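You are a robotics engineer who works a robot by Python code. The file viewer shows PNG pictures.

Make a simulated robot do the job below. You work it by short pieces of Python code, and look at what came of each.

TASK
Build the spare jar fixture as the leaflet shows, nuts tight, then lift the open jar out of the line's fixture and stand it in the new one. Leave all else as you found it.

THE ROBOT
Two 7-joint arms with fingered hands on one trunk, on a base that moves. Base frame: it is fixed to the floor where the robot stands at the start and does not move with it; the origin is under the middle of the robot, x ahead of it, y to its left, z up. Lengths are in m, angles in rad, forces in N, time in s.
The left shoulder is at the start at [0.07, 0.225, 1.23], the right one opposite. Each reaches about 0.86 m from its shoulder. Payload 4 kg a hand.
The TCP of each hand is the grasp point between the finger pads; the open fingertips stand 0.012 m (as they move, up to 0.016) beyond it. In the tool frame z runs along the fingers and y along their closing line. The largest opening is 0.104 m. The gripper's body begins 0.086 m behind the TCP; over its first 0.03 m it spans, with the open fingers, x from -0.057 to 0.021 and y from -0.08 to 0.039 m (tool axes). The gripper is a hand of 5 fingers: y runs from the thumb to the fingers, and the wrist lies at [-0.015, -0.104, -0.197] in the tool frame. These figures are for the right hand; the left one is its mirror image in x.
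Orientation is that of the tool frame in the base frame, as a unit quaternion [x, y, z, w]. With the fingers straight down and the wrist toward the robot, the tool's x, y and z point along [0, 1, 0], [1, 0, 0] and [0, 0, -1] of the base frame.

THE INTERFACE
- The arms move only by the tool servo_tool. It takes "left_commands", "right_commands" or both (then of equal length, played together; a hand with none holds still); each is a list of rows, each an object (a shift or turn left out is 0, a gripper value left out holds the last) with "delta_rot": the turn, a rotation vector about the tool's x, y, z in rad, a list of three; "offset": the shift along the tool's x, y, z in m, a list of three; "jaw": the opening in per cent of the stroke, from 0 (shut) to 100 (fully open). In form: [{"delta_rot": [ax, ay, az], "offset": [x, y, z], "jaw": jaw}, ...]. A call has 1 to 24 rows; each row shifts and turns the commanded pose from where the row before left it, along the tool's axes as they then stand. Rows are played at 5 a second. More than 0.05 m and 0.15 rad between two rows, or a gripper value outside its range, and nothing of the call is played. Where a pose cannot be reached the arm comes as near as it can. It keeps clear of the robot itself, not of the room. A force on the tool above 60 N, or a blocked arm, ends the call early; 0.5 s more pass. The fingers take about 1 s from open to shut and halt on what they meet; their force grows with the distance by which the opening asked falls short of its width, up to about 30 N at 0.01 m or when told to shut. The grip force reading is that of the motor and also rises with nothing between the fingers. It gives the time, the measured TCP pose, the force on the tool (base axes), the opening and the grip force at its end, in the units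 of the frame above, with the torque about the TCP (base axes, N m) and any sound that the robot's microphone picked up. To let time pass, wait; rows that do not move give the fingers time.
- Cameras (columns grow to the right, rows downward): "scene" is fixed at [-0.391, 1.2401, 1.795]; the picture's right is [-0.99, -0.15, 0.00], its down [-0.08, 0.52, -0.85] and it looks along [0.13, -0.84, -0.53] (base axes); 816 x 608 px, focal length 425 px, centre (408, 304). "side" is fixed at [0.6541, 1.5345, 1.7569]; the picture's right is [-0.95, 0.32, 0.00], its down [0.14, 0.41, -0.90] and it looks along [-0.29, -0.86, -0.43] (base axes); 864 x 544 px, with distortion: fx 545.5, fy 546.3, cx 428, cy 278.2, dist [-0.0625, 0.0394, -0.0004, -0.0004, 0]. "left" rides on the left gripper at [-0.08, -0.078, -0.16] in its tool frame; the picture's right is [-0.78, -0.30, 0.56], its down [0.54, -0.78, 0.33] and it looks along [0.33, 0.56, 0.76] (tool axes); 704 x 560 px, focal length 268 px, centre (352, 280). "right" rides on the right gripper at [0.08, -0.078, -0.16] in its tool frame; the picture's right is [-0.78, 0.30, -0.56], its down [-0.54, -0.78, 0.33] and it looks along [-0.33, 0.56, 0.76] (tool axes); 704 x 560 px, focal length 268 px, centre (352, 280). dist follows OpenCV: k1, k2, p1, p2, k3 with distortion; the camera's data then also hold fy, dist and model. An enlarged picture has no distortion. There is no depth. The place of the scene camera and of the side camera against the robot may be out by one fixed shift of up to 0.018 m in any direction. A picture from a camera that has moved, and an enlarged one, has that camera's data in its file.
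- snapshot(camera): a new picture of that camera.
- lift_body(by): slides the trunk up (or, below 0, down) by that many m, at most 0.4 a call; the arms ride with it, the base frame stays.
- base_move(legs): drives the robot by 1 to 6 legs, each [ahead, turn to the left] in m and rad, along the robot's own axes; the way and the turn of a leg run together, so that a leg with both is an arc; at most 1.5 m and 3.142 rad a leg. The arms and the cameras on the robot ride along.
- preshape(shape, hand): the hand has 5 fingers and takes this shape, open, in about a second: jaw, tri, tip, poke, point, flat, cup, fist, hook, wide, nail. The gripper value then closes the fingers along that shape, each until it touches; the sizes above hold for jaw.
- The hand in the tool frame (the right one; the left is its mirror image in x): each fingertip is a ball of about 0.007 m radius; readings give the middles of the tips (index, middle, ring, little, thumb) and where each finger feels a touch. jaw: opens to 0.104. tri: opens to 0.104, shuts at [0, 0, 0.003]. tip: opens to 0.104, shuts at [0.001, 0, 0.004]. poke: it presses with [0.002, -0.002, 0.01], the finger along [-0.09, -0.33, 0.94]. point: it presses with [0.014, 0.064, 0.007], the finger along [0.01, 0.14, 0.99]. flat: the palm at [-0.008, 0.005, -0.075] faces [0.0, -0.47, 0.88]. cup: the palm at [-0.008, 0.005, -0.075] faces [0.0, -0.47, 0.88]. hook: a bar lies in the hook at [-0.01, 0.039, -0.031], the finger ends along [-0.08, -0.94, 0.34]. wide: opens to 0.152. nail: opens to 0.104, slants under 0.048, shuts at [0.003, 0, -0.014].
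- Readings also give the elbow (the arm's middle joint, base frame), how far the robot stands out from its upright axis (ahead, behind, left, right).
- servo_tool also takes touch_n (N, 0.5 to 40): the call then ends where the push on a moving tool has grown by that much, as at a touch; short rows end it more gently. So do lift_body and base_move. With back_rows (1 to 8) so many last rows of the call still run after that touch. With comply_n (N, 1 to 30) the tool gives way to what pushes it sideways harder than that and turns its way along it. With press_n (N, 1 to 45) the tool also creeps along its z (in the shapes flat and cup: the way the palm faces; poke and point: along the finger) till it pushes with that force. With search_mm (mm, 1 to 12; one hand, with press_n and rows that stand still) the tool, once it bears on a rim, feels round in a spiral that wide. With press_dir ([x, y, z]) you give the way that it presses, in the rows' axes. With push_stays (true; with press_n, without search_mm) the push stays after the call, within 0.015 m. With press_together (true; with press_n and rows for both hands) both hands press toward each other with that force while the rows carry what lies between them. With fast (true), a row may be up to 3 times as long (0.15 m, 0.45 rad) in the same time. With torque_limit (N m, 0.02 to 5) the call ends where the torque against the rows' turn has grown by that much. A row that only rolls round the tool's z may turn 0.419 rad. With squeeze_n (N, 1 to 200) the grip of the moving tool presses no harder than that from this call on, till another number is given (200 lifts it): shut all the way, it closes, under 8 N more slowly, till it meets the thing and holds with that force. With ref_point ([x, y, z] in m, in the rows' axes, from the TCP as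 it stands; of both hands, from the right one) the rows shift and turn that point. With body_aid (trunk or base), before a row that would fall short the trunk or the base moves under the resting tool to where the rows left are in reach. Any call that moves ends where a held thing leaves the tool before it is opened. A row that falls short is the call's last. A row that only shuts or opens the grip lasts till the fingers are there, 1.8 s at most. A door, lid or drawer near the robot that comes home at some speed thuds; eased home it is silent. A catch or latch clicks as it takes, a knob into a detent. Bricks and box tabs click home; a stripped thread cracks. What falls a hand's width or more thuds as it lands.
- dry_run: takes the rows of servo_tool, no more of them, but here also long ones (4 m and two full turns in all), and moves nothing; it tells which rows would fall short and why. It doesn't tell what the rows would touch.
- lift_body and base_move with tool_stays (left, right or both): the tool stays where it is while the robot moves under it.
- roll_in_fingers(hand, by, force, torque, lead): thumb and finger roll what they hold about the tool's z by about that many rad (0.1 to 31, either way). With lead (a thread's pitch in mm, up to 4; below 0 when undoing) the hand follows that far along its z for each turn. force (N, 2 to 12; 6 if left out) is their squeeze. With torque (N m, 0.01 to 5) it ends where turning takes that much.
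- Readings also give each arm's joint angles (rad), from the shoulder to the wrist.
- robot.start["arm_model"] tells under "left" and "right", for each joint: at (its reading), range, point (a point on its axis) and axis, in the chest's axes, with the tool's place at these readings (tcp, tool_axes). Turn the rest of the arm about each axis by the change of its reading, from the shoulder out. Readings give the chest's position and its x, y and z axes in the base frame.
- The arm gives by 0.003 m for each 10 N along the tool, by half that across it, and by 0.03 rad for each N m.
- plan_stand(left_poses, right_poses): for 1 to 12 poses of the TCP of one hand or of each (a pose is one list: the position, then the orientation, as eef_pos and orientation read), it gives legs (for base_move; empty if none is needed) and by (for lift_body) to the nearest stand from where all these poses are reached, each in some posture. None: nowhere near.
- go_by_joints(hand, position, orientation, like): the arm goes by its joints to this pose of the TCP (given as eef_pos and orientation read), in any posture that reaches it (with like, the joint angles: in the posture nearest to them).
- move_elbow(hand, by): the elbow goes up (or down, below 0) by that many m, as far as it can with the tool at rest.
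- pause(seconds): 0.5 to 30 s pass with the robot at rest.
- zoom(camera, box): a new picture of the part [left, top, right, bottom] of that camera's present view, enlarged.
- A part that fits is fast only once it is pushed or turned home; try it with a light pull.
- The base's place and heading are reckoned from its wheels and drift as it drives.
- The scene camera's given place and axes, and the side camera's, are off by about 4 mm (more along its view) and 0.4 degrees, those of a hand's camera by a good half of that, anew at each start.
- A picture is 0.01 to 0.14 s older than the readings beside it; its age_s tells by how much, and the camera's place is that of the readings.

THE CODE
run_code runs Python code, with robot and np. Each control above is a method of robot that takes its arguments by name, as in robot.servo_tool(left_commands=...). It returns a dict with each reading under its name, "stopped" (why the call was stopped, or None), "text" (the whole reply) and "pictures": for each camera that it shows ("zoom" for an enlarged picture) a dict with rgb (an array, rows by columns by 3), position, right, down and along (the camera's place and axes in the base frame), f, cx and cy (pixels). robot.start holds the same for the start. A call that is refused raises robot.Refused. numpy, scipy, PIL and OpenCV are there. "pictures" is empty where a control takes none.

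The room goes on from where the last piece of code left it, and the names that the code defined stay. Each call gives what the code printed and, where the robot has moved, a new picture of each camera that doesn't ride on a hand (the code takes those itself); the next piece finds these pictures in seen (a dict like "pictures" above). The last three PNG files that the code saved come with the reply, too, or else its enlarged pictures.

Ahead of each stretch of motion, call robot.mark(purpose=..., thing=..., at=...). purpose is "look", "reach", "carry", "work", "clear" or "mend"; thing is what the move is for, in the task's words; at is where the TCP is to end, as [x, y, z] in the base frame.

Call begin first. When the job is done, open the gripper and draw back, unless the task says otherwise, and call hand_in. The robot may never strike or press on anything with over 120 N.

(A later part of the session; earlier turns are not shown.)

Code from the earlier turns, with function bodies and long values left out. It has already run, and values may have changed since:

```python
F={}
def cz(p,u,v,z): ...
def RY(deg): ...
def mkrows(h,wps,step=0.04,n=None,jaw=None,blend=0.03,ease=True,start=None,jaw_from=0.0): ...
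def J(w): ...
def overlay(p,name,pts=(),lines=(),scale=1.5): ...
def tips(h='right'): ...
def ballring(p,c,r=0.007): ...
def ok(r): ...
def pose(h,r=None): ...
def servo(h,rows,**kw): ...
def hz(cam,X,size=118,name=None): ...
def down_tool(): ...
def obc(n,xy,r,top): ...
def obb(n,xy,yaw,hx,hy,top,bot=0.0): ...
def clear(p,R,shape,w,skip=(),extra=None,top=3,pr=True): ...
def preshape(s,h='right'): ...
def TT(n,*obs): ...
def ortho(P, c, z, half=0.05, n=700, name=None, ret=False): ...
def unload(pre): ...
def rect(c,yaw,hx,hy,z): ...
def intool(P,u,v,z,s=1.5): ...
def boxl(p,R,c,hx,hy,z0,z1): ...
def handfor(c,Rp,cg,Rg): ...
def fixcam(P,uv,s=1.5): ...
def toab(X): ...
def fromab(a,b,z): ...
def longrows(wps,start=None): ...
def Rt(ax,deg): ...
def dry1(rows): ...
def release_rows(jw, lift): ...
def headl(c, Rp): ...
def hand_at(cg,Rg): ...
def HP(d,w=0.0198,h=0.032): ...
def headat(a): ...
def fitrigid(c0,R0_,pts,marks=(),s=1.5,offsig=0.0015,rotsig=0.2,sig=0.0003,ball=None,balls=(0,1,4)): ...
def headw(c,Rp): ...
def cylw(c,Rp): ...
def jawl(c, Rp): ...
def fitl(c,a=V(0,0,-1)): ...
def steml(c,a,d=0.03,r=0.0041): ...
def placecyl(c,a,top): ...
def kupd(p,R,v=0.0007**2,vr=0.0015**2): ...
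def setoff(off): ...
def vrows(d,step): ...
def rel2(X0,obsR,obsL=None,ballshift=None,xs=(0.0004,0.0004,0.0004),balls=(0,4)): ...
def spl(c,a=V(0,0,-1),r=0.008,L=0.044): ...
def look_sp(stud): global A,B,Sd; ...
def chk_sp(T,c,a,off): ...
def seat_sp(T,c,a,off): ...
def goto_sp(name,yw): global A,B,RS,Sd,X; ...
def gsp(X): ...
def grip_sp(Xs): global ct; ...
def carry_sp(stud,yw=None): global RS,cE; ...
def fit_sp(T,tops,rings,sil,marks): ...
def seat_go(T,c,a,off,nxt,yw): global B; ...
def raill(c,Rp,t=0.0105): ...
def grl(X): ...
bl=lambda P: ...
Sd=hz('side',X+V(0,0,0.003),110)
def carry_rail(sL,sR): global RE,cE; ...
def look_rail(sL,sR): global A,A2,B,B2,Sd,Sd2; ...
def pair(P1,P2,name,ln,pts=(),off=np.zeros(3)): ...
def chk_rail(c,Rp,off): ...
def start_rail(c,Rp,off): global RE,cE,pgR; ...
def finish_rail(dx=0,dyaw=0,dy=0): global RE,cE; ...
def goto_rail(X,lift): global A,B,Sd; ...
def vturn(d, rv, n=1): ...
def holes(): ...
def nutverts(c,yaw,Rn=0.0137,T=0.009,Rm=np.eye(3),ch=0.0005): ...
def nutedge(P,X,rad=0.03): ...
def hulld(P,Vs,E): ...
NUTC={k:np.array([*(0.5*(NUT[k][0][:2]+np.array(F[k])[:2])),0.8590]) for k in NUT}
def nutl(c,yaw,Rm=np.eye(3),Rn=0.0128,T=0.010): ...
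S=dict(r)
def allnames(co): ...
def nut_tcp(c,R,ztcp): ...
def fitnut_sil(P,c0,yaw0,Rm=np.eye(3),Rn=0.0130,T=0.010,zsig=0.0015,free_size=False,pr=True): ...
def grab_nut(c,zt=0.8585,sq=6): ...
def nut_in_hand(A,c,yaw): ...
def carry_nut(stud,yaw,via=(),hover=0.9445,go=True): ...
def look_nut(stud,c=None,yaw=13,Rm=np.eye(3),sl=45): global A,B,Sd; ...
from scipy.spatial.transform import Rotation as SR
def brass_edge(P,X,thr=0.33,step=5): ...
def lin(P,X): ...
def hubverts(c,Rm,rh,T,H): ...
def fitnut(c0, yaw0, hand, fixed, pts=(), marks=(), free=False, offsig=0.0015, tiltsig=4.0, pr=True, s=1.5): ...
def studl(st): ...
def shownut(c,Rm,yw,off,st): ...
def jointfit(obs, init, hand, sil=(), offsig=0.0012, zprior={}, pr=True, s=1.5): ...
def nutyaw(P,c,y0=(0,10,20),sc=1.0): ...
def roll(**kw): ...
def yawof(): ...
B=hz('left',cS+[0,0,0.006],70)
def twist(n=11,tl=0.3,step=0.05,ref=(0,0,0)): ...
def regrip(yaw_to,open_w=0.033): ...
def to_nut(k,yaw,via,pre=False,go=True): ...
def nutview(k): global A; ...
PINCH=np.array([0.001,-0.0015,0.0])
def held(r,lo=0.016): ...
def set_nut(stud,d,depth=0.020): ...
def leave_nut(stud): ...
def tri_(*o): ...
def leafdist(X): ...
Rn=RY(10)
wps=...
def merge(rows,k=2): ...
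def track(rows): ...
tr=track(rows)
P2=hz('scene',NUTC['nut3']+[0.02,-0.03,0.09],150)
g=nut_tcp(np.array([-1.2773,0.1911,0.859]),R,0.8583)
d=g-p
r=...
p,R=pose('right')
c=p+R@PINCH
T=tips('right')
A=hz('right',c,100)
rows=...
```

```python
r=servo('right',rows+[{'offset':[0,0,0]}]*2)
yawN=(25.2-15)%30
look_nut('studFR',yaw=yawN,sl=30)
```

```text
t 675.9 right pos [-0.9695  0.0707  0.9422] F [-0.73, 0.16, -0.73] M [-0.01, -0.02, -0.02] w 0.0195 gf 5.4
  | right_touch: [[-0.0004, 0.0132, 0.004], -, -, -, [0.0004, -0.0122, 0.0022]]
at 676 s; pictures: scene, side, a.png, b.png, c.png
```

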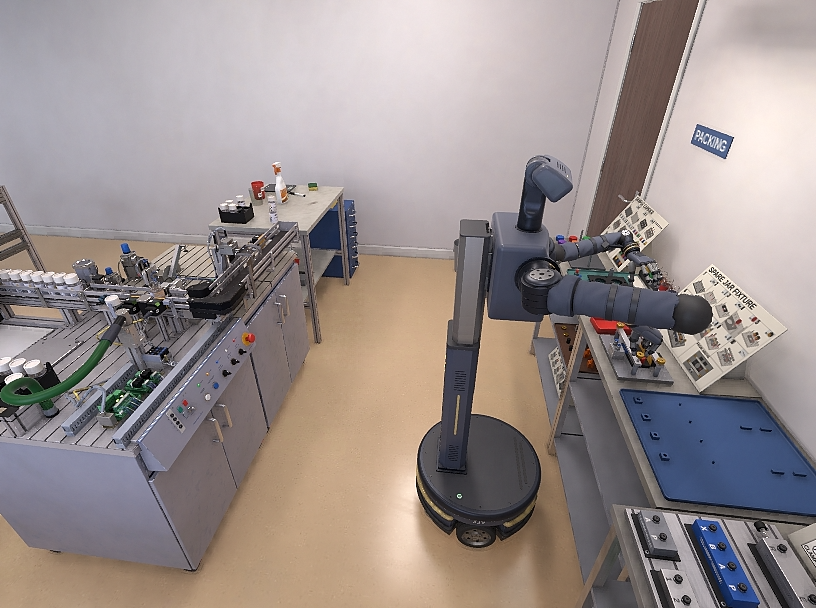

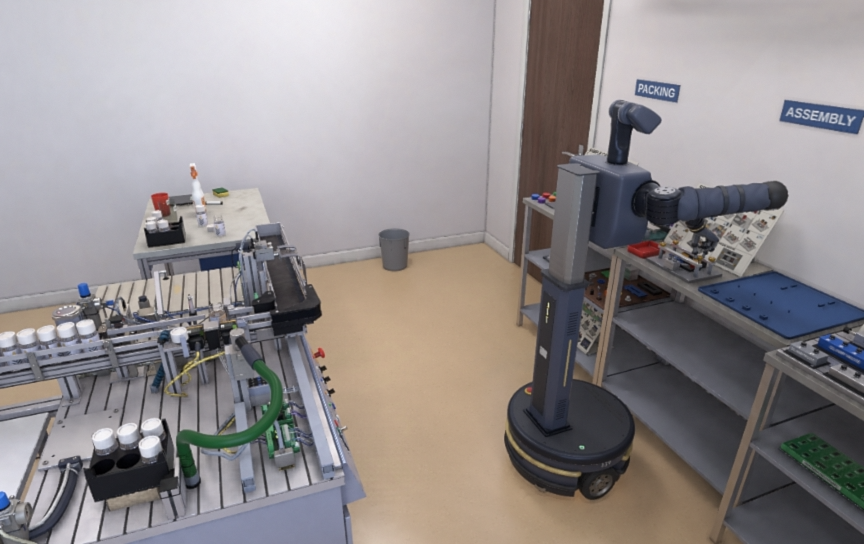

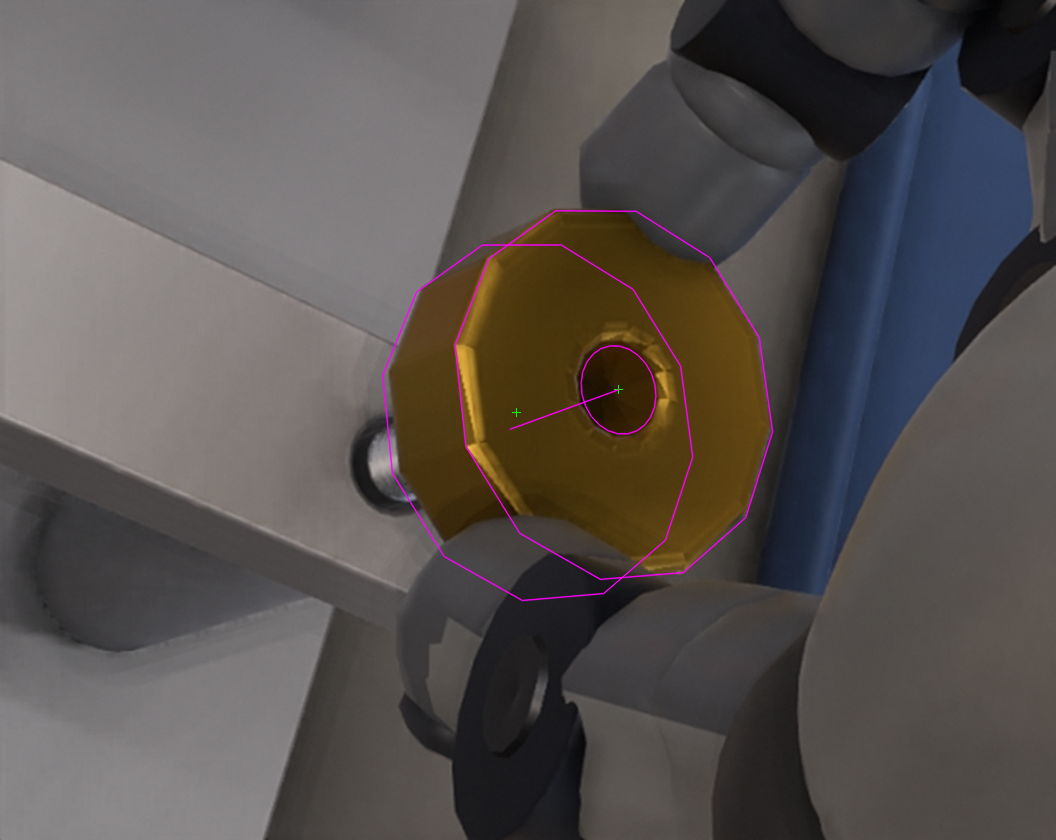

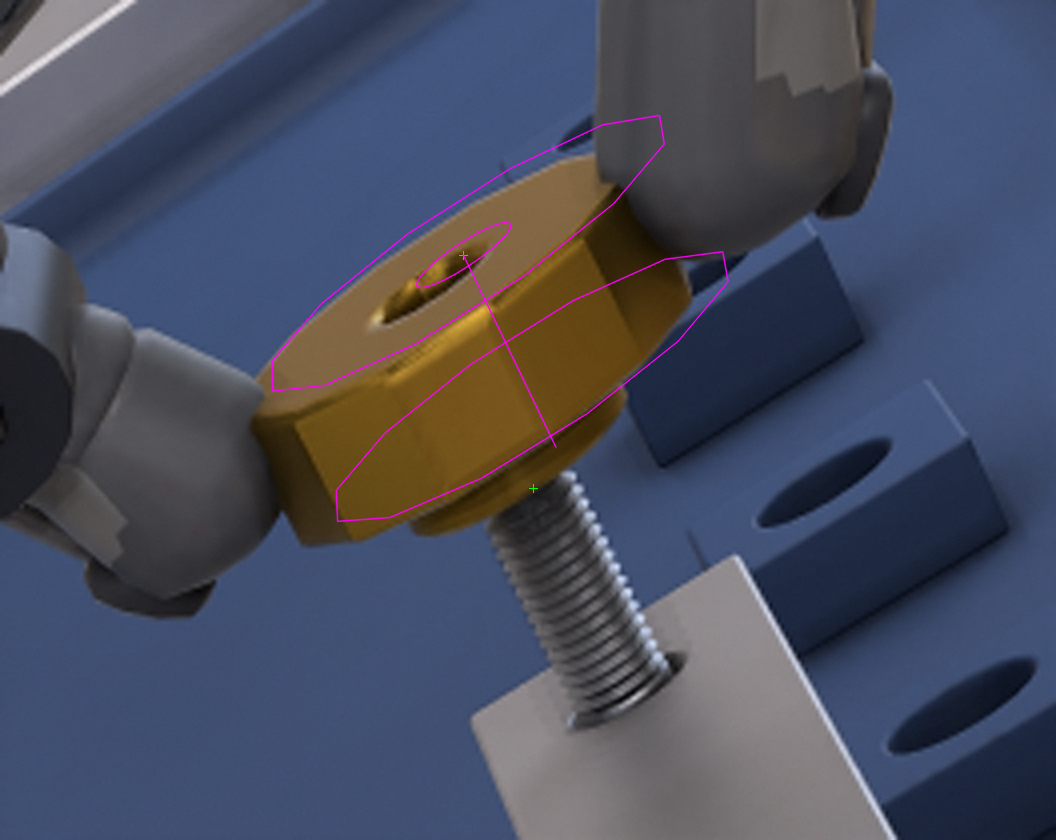

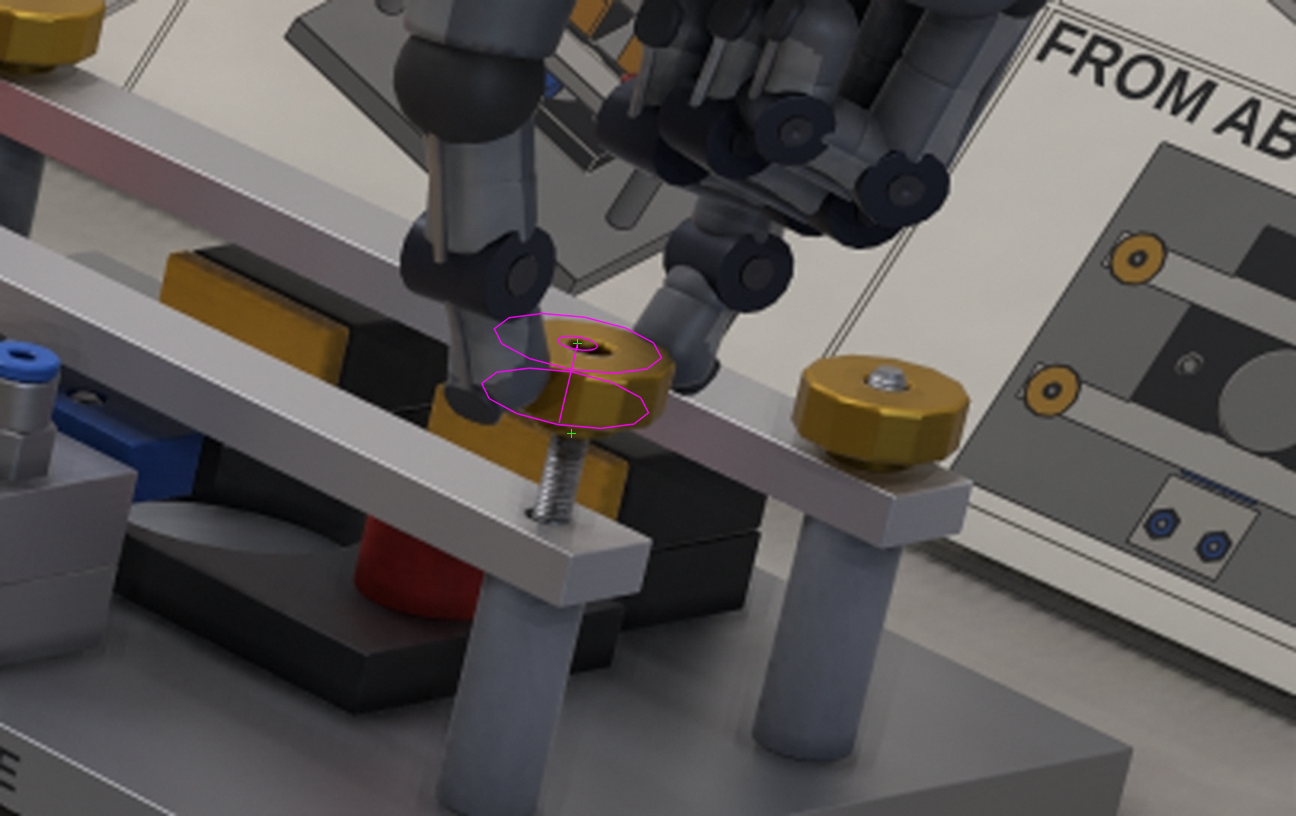

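```python
st=np.array(F['studFR']); p,R=pose('right'); c0=p+R@(PINCH+[0,0,-0.0005])
Xs,offN=jointfit([('nut',A,622,388),('nut',B,430,284),('nut',Sd,589,347,0.4),('hole',A,393,466,0.35),('hole',B,627,691),('hole',Sd,547,516,0.4)],
  {'nut':c0,'hole':st+[0,0,-0.0159],'stud':st},[A],sil=[('stud',A,398,463),('stud',B,533,505),('stud',B,617,680),('stud',Sd,561,480)],zprior={'stud':(0,[0.0005,0.0005,0.0004]),'hole':(0,[0.001,0.001,0.0003])})
print(np.round((Xs['stud']-Xs['nut'])*1e3,1), R[:,2])
cN,RmN,yN,off2,Es=fitnut(Xs['nut'],yawN,[],[B],pts=[(B,430,284)],offsig=0.00001)
```

```text
{'nut': [-0.9703, 0.0706, 0.942], 'hole': [-0.9703, 0.07, 0.9106], 'stud': [-0.9706, 0.0705, 0.9263]} off [-1.4  0.2  0.5] res [-0.2 -0.3  0.5 -0.2  0.7  0.   0.3 -0.4  0.8  0.4  0.4  0.3  0.3 -0.1  0.1 -0.1 -0.9 -0.2  0.  -0.1 -0.6  0.6 -1.2  0.1  0.4]
[ -0.3  -0.1 -15.6] [-0.0064 -0.0007 -1.    ]
Traceback (most recent call last):
  File "code223", line 5, in <module>
    cN,RmN,yN,off2,Es=fitnut(Xs['nut'],yawN,[],[B],pts=[(B,430,284)],offsig=0.00001)
                      ~~~~~~^^^^^^^^^^^^^^^^^^^^^^^^^^^^^^^^^^^^^^^^^^^^^^^^^^^^^^^^
  File "code187", line 25, in fitnut
    Ps=list(hand)+list(fixed); Es=[brass_edge(P,c0) for P in Ps]; sc=[lin(P,c0) for P in Ps]
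                                   ~~~~~~~~~~^^^^^^
  File "code187", line 13, in brass_edge
    m=(lab==max(set(ids),key=ids.count)).astype(np.uint8)
            ~~~^^^^^^^^^^^^^^^^^^^^^^^^
ValueError: max() iterable argument is empty
at 676 s; pictures: none, as the robot has not moved
```

```python
F['studFR']=Xs['stud'].copy()
r=set_nut('studFR',[-0.0003,-0.0003],depth=0.018)
```

```text
t 678.6 right pos [-0.9701  0.0704  0.9293] F [-0.4, -0.3, -0.5] M [-0.01, -0.01, -0.01] w 0.0188 gf 6.1
  | right_touch: [[0.0003, 0.0127, 0.0036], -, -, -, [-0.0001, -0.0124, 0.003]]
  | stopped in row 10 (right hand): the force on the tool changed by as much as was asked; the commanded pose now lies on the row's line, as far along as the tool got
went down mm [ -0.6  -0.4 -12.9]
at 679 s; pictures: scene, side, a.png, b.png, c.png
```

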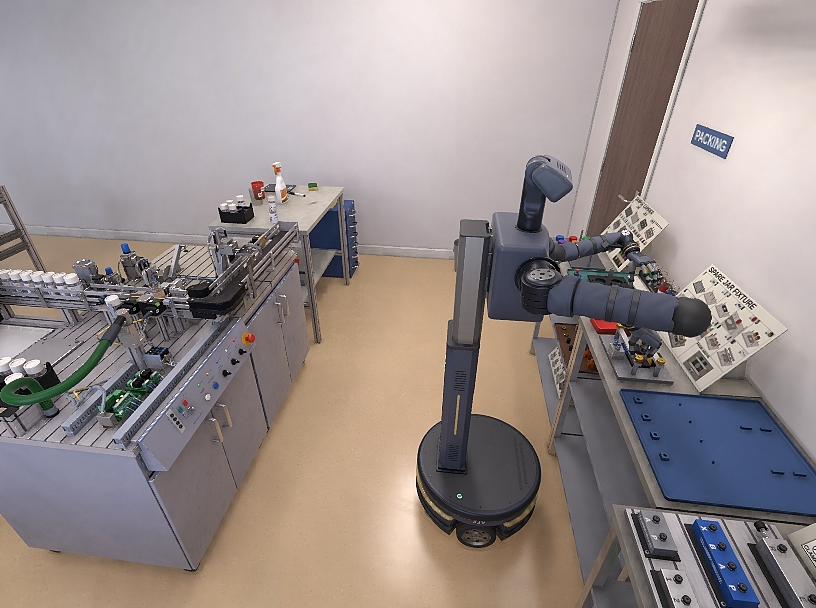

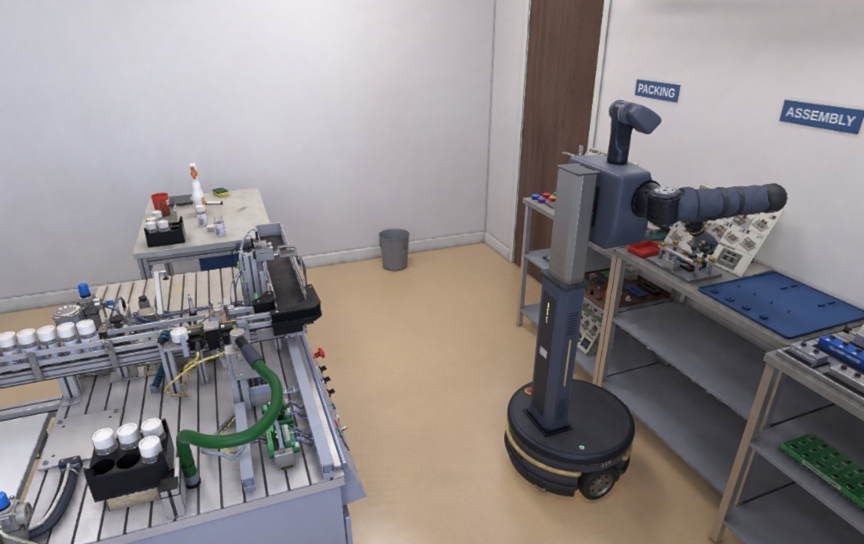

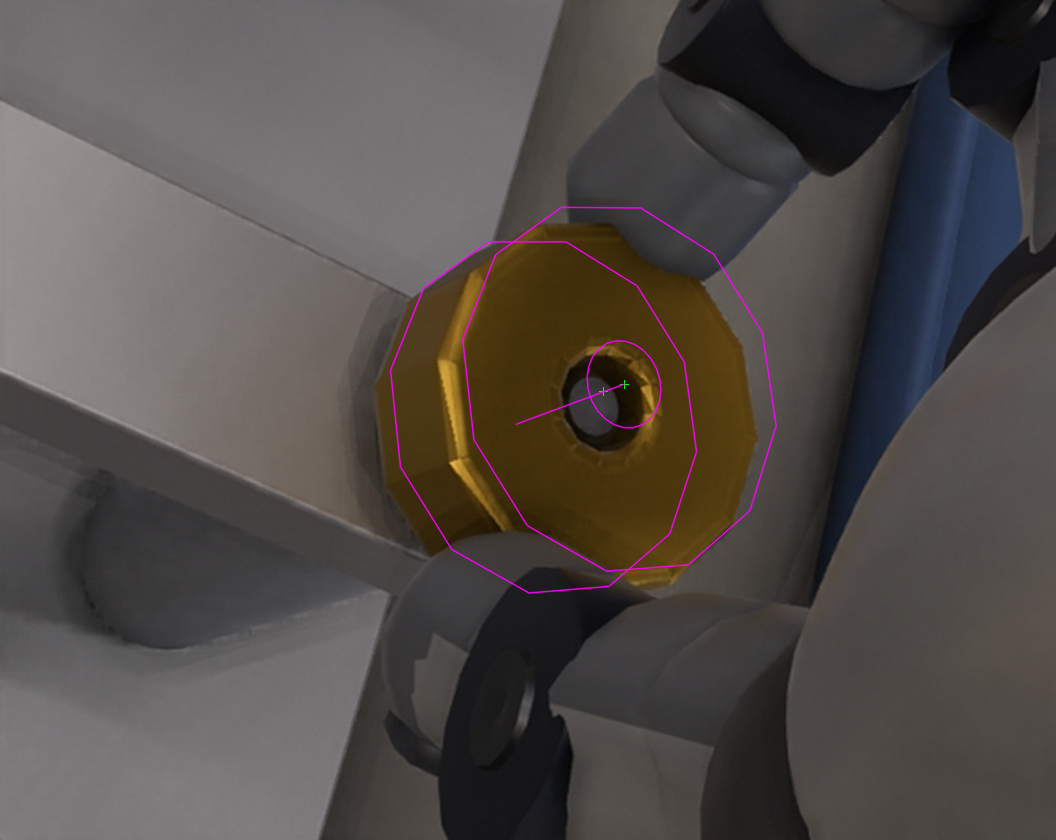

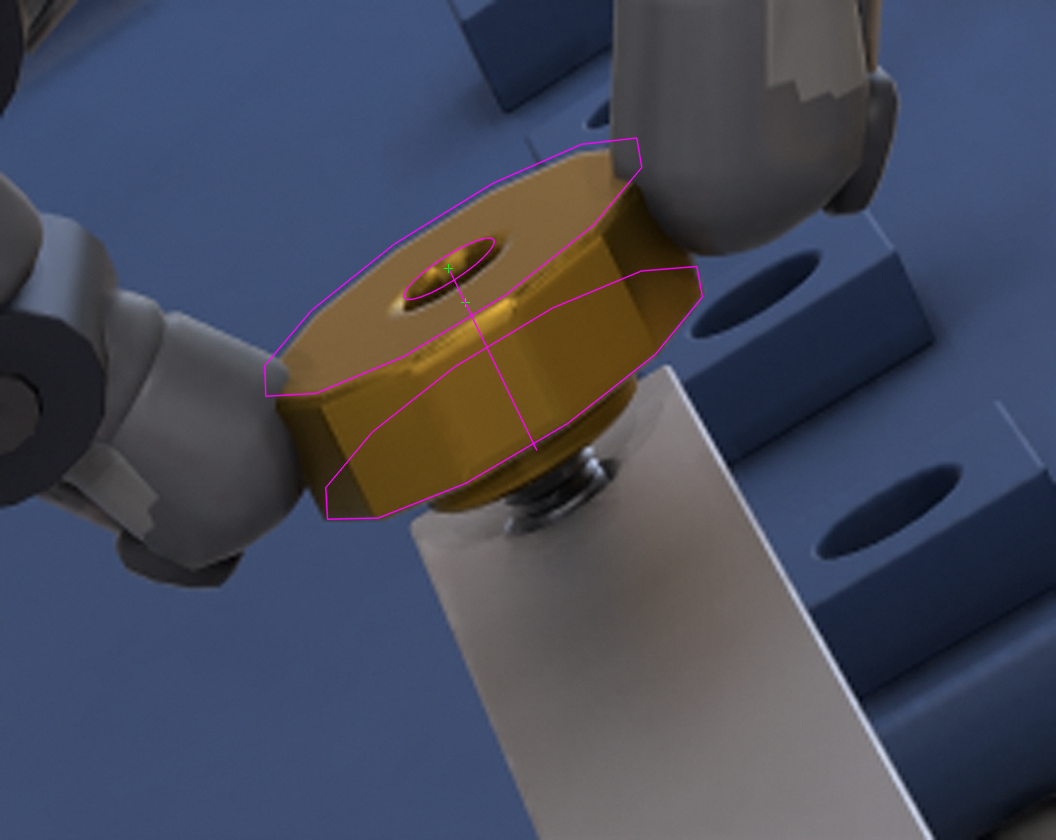

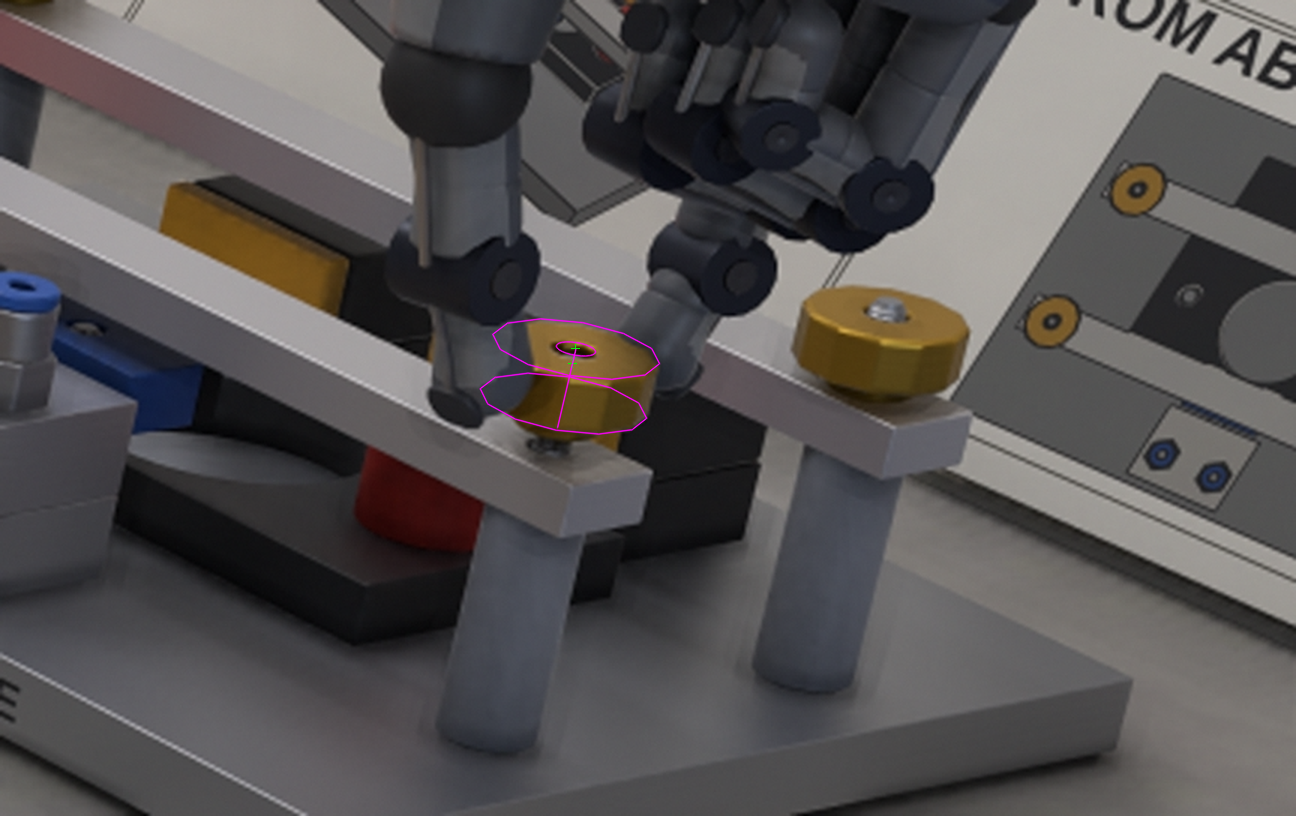

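```python
robot.mark(purpose='work',thing='thumb nut',at=[-0.970,0.0704,0.924])
r=servo('right',[{'offset':[0,0,0.0018]}])
r=roll(by=19.2,force=6,lead=1.0,torque=0.08)
st=F['studFR']; cS=np.array([st[0],st[1],0.9243]); look_nut('studFR',c=cS,yaw=0,sl=30); print(yawof())
```

```text
t 679.1 right pos [-0.9704  0.071   0.9283] F [1.0, -0.8, 3.0] M [-0.03, 0.01, -0.02] w 0.0189 gf 6.2
  | right_touch: [[-0.0002, 0.0126, 0.0038], -, -, -, [0.0001, -0.0116, 0.0036]]
t 732.5 right pos [-0.9705  0.0725  0.9231] F [-0.1, -0.3, 0.1] M [-0.01, -0.03, 0.0] w 0.0261 gf 0.1
  | fingers rolled: 19.216
  | strokes: 27
{'stopped': None, 'time': 732.5, 'robot x, y, heading': [-0.5141, -0.0058, -3.127], 'fingers rolled': 19.216, 'strokes': 27}
-5.3229063310907065
at 733 s; pictures: scene, side, a.png, b.png, c.png
```

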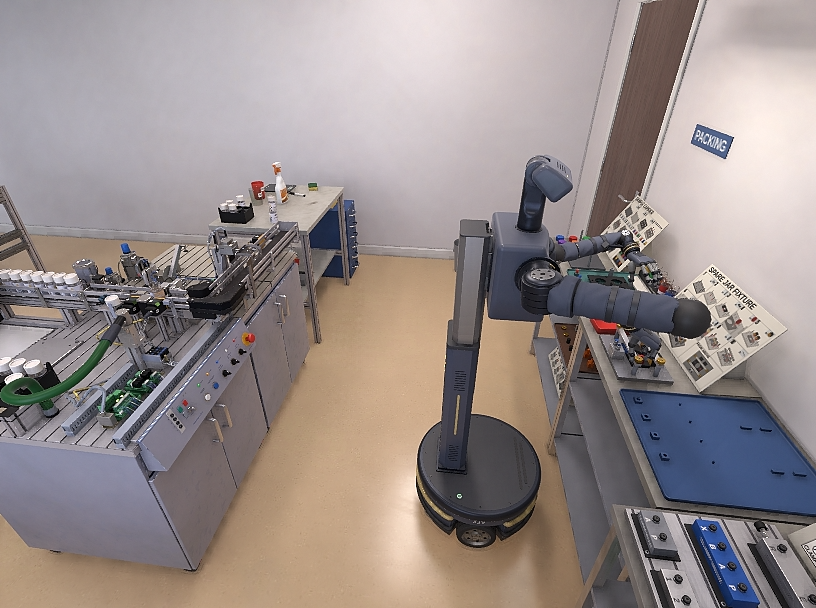

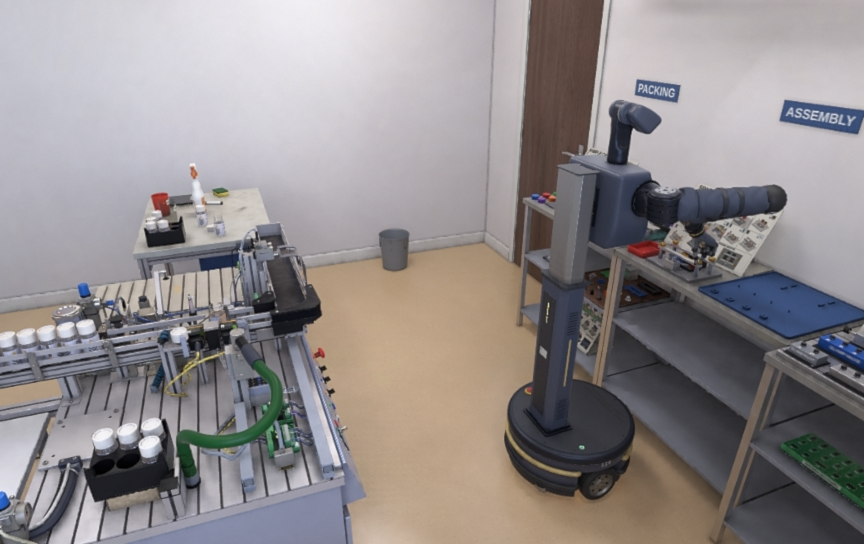

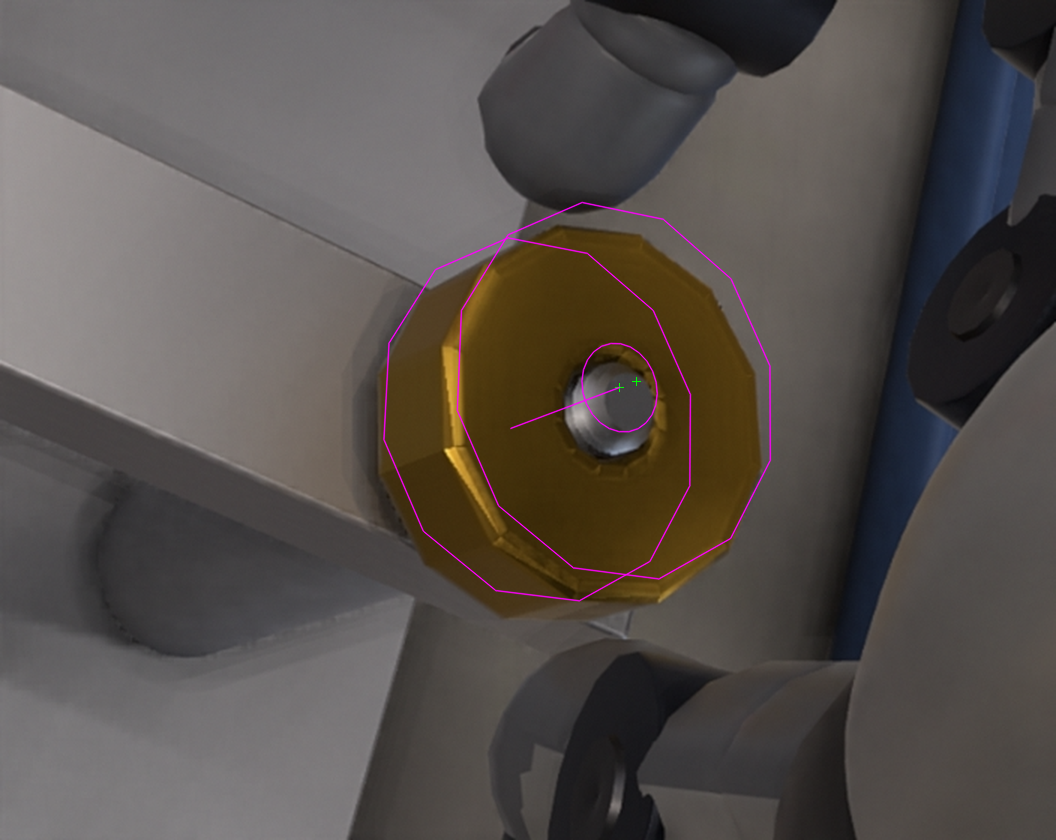

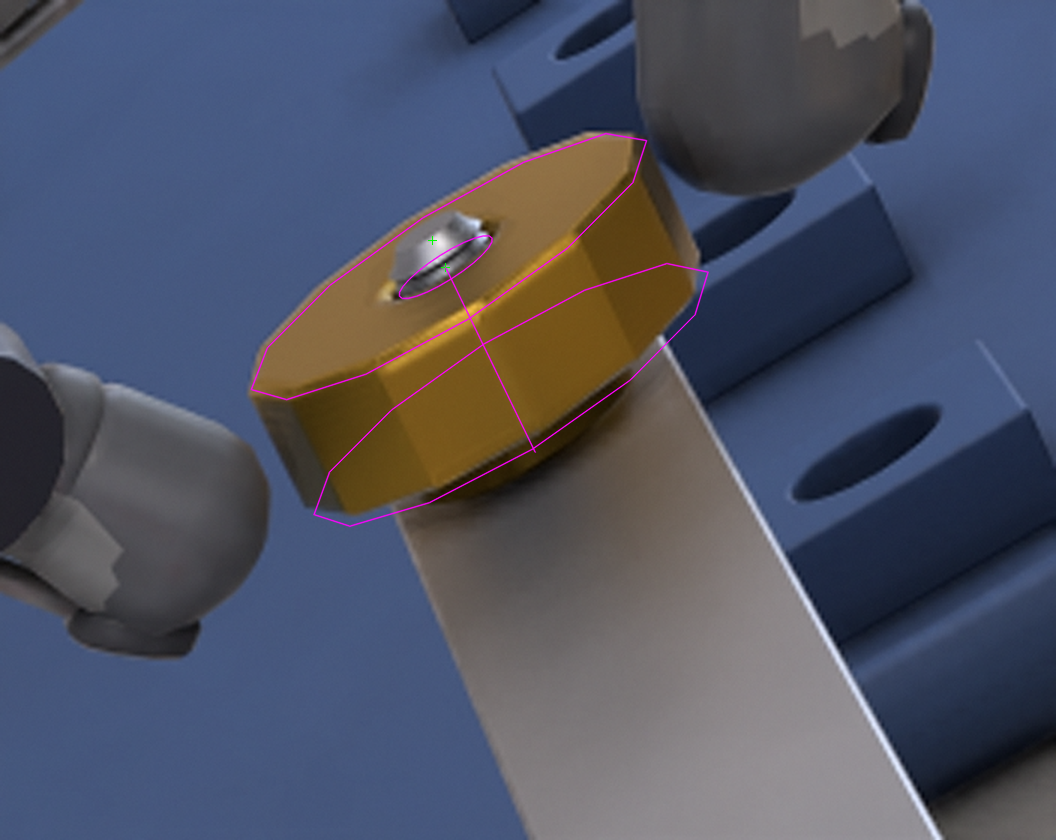

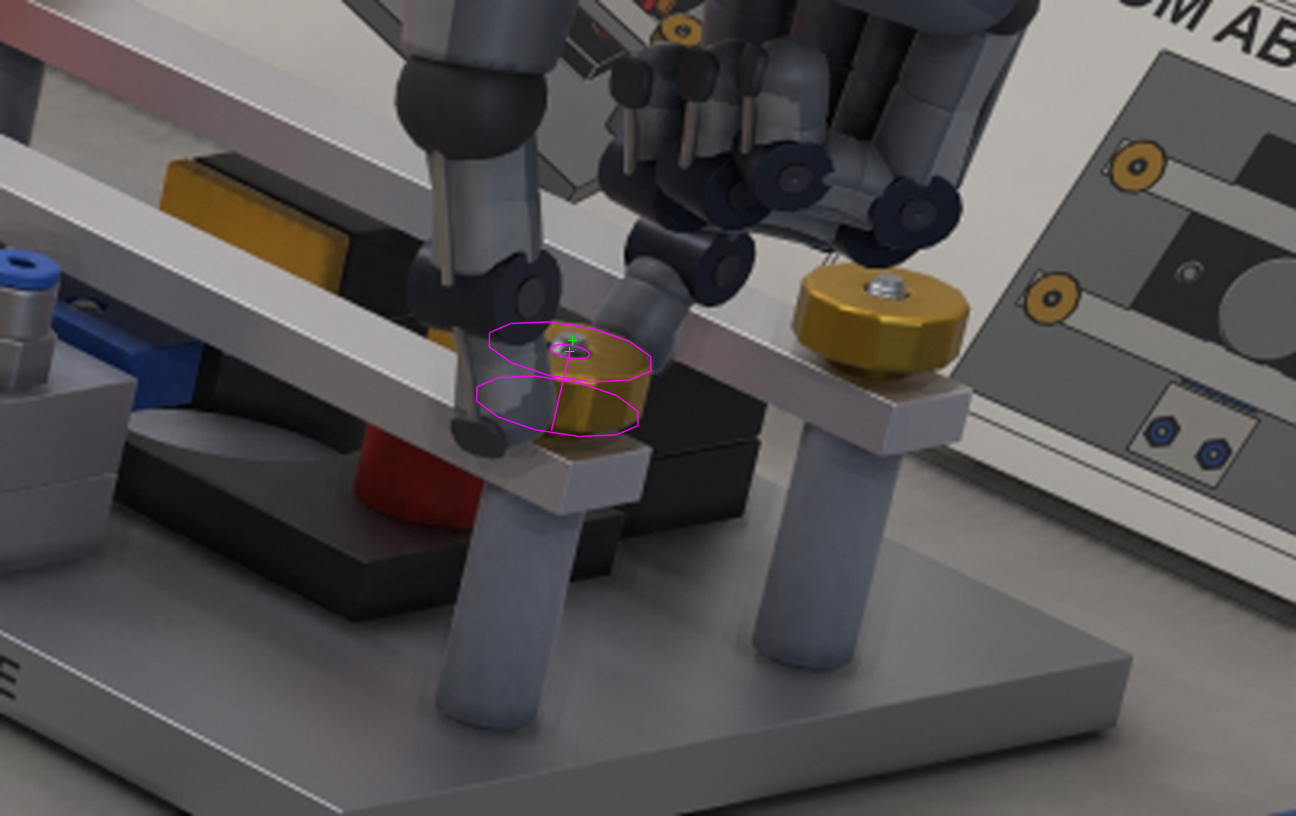

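```python
robot.mark(purpose='reach',thing='thumb nut',at=[-0.9706,0.0705,0.924])
r=servo('right',[{'jaw':J(0.034),'offset':[0,0,-0.002]}]+vturn([0,0,0.021],[0,0,np.radians(15)],2))
r=preshape('tri')
def above(stud,yaw,via=()):
    st=F[stud]; Rn=RY(yaw); g=np.array([st[0],st[1],0.9445])-Rn@np.array([0,0.0005,0])
    rows=mkrows('right',[(np.array(v),Rn) for v in via]+[(g,Rn)],jaw=J(0.038))
    return rows
def centre(stud):
    global A,B,cS
    st=F[stud]; cS=np.array([st[0],st[1],0.9243]); T=tips('right')
    A=hz('right',cS,130); yw,cf=nutyaw(A,cS)
    overlay(A,'a.png',[cS],nutl(cf,yw)+[ballring(A,T[i]) for i in (0,1,4)])
    B=hz('left',cS+[0,0,0.008],50); overlay(B,'b.png',[cS],nutl(cS,yw)+[ballring(B,T[i]) for i in (0,1,4)])
    p,R=pose('right'); print('nut yaw',round(yw,1),'nut',np.round(cf,4),'rel',np.round((cf-p)*1e3,1),'hand yaw',round(yawof(),1))
    return cf,yw
cf,yw=centre('studFR')
print(robot.dry_run(right_commands=[{'offset':[0,0,0.021]}]+[{'delta_rot':[0,0,0.3]}]*8)['text'])
```

```text
t 733.6 right pos [-0.97    0.072   0.9464] F [1.5, -0.2, -0.3] M [-0.02, -0.02, -0.01] w 0.0342 gf 0.0
t 734.5 right pos [-0.9698  0.0718  0.9465] F [-0.4, -1.0, 0.4] M [0.03, -0.01, 0.01] w 0.1 gf 0.1
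[[0.0068, 0.0585, 0.0039], [-0.0109, 0.0529, 0.005], [-0.0257, -0.0066, -0.0542], [-0.0364, -0.0078, -0.0612], [-0.0003, -0.0589, 0.0019]]
nut yaw 4.7 nut [-0.9693  0.0715  0.9242] rel [  0.5  -0.3 -22.4] hand yaw 10.0
every row is in reach
right fingertips at the last pose, as now bent (base frame): [[-0.941, 0.122, 0.923], [-0.929, 0.107, 0.921], [-0.955, 0.051, 0.982], [-0.947, 0.043, 0.988], [-1.006, 0.025, 0.925]]
at 735 s; pictures: scene, side, a.png, b.png
```

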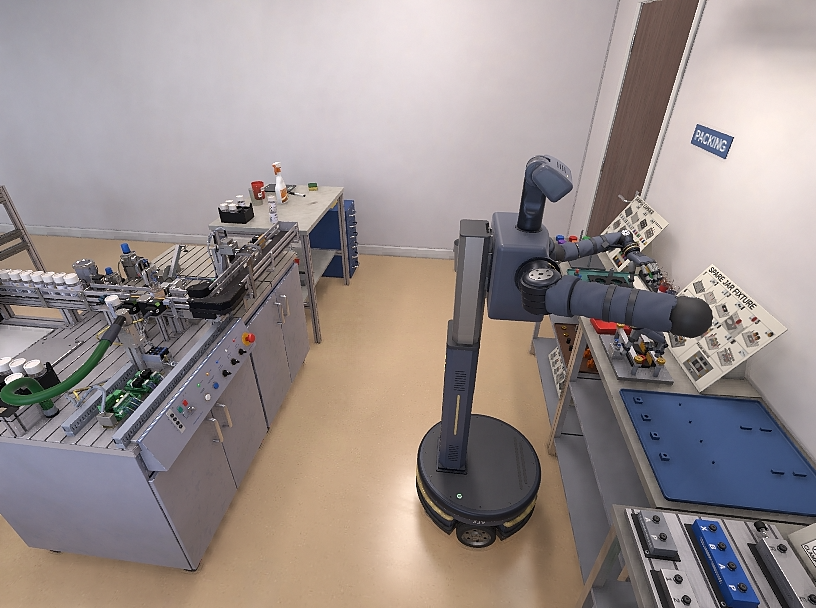

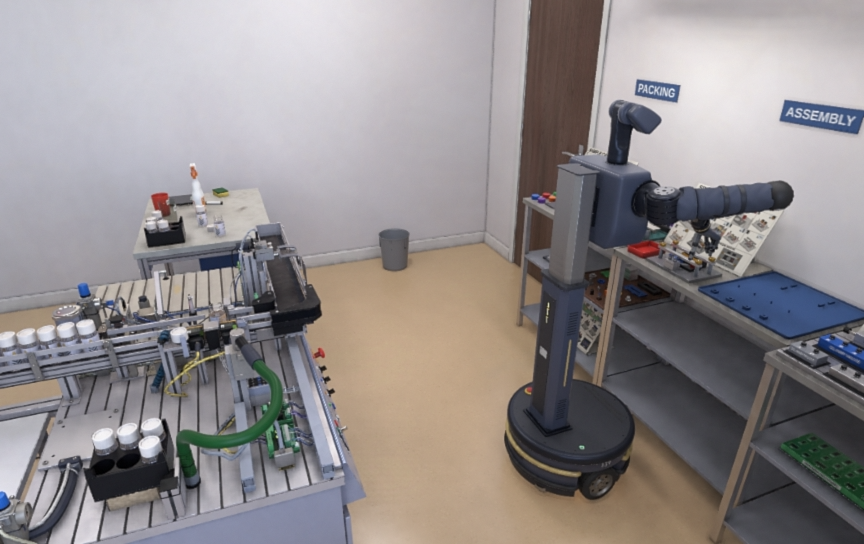

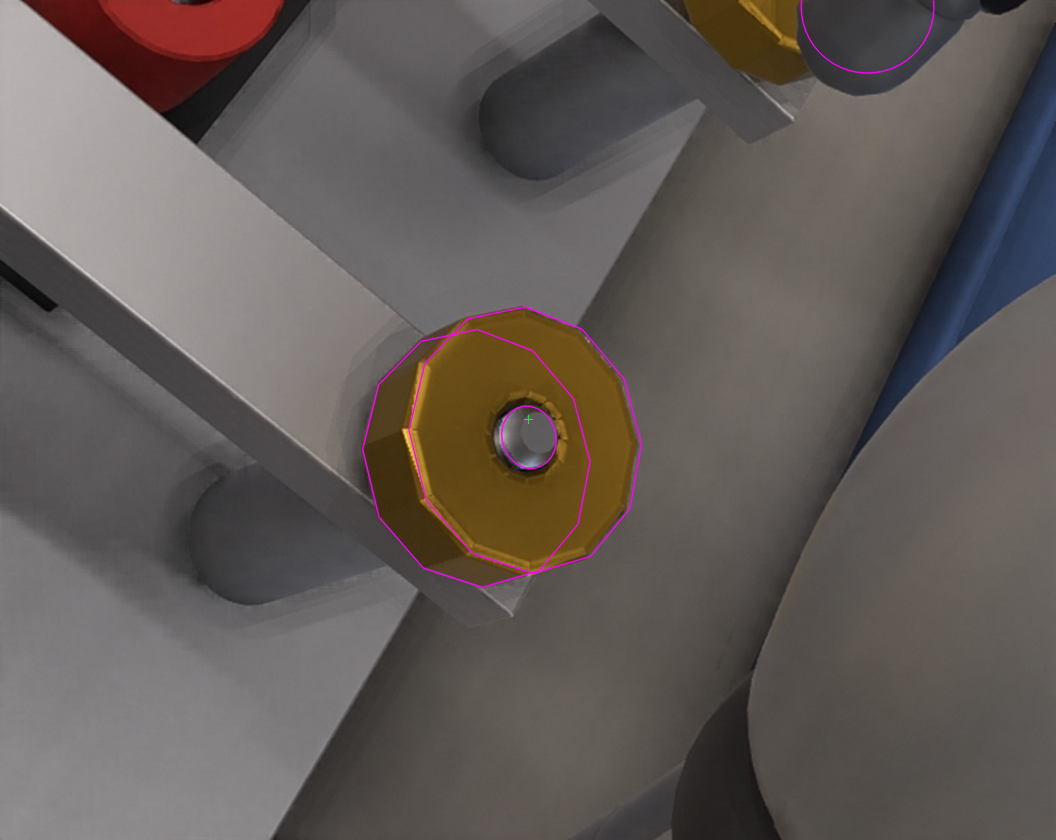

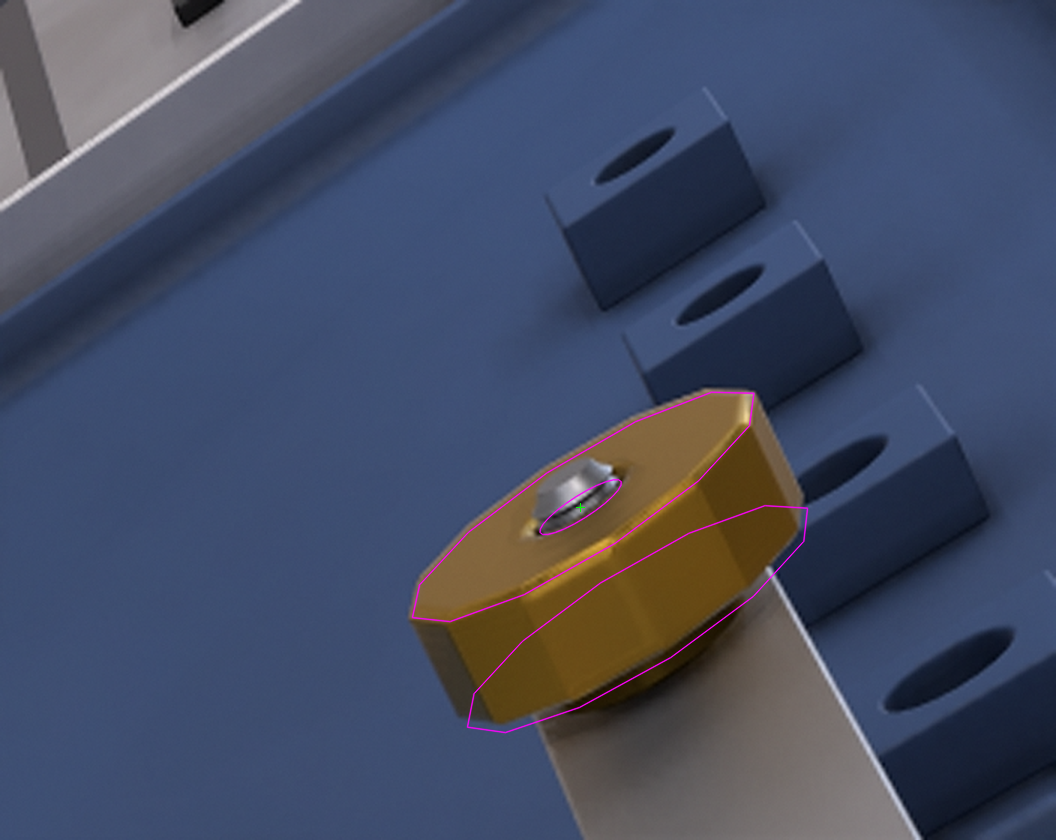

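```python
def tighten(stud,cf,n=24,step=0.08,tl=0.32,narrow=False):
    p,R=pose('right'); d=cf-p-R@np.array([0,0.0,0]); d[2]=cf[2]-0.0005-p[2]
    rows=([{'jaw':J(0.036)}] if narrow else [])+vrows(d,0.011)
    rows[-1]['jaw']=J(0.028)
    r=servo('right',rows+[{'jaw':0},{'jaw':0},{'jaw':0}],squeeze_n=28)
    f=np.array(r.get('right_mean force',r['right_ft_force']))
    tch=r.get('right_touch') or [None]*5
    if np.linalg.norm(f[:2])<6 and all(tch[i] is not None for i in (0,1,4)):
        st=F[stud]; robot.mark(purpose='work',thing='thumb nut',at=[float(st[0]),float(st[1]),0.924])
        y0=yawof()
        r=servo('right',[{'delta_rot':[0,0,step]}]*n,torque_limit=tl)
        print('turned',round(y0-yawof(),1), S['right_fingertips']); print(r['text'].split('chest axes')[-1][82:])
    else: print('grip uneven, not turned')
    global A,B
    A=hz('right',cS,100); yw,c2=nutyaw(A,cS); print('nut yaw',round(yw,1))
    overlay(A,'a.png',[cS],nutl(c2,yw)); B=hz('left',cS,45); overlay(B,'b.png',[cS],nutl(cS,yw))
    return r
r=tighten('studFR',cf,narrow=True)
```

```text
t 738.1 right pos [-0.9692  0.0717  0.9238] F [2.24, 0.39, 0.19] M [0.01, 0.01, 0.03] w 0.0194 gf 28.0
  | right_touch: [[0.0056, 0.0122, 0.0039], [-0.0064, 0.0114, 0.0028], -, -, [0.0001, -0.0117, 0.0019]]
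t 745.0 right pos [-0.9715  0.0693  0.9238] F [0.2, -3.2, 1.0] M [0.03, 0.01, 0.3] w 0.0188 gf 28.4
  | right_touch: [[0.0059, 0.0121, 0.003], [-0.0059, 0.0132, 0.0037], -, -, [0.0013, -0.0111, 0.0023]]
  | stopped in row 20 (right hand): the torque grew by the amount asked; the commanded pose is now the measured one
turned 86.1 [[0.0097, 0.0148, 0.0029], [-0.0081, 0.0165, 0.002], [-0.0248, -0.0039, -0.0661], [-0.0374, -0.0053, -0.0703], [0.0006, -0.0168, 0.002]]
ed in row 20 (right hand): the torque grew by the amount asked; the commanded pose is now the measured one
nut yaw 6.8
at 745 s; pictures: scene, side, a.png, b.png
```

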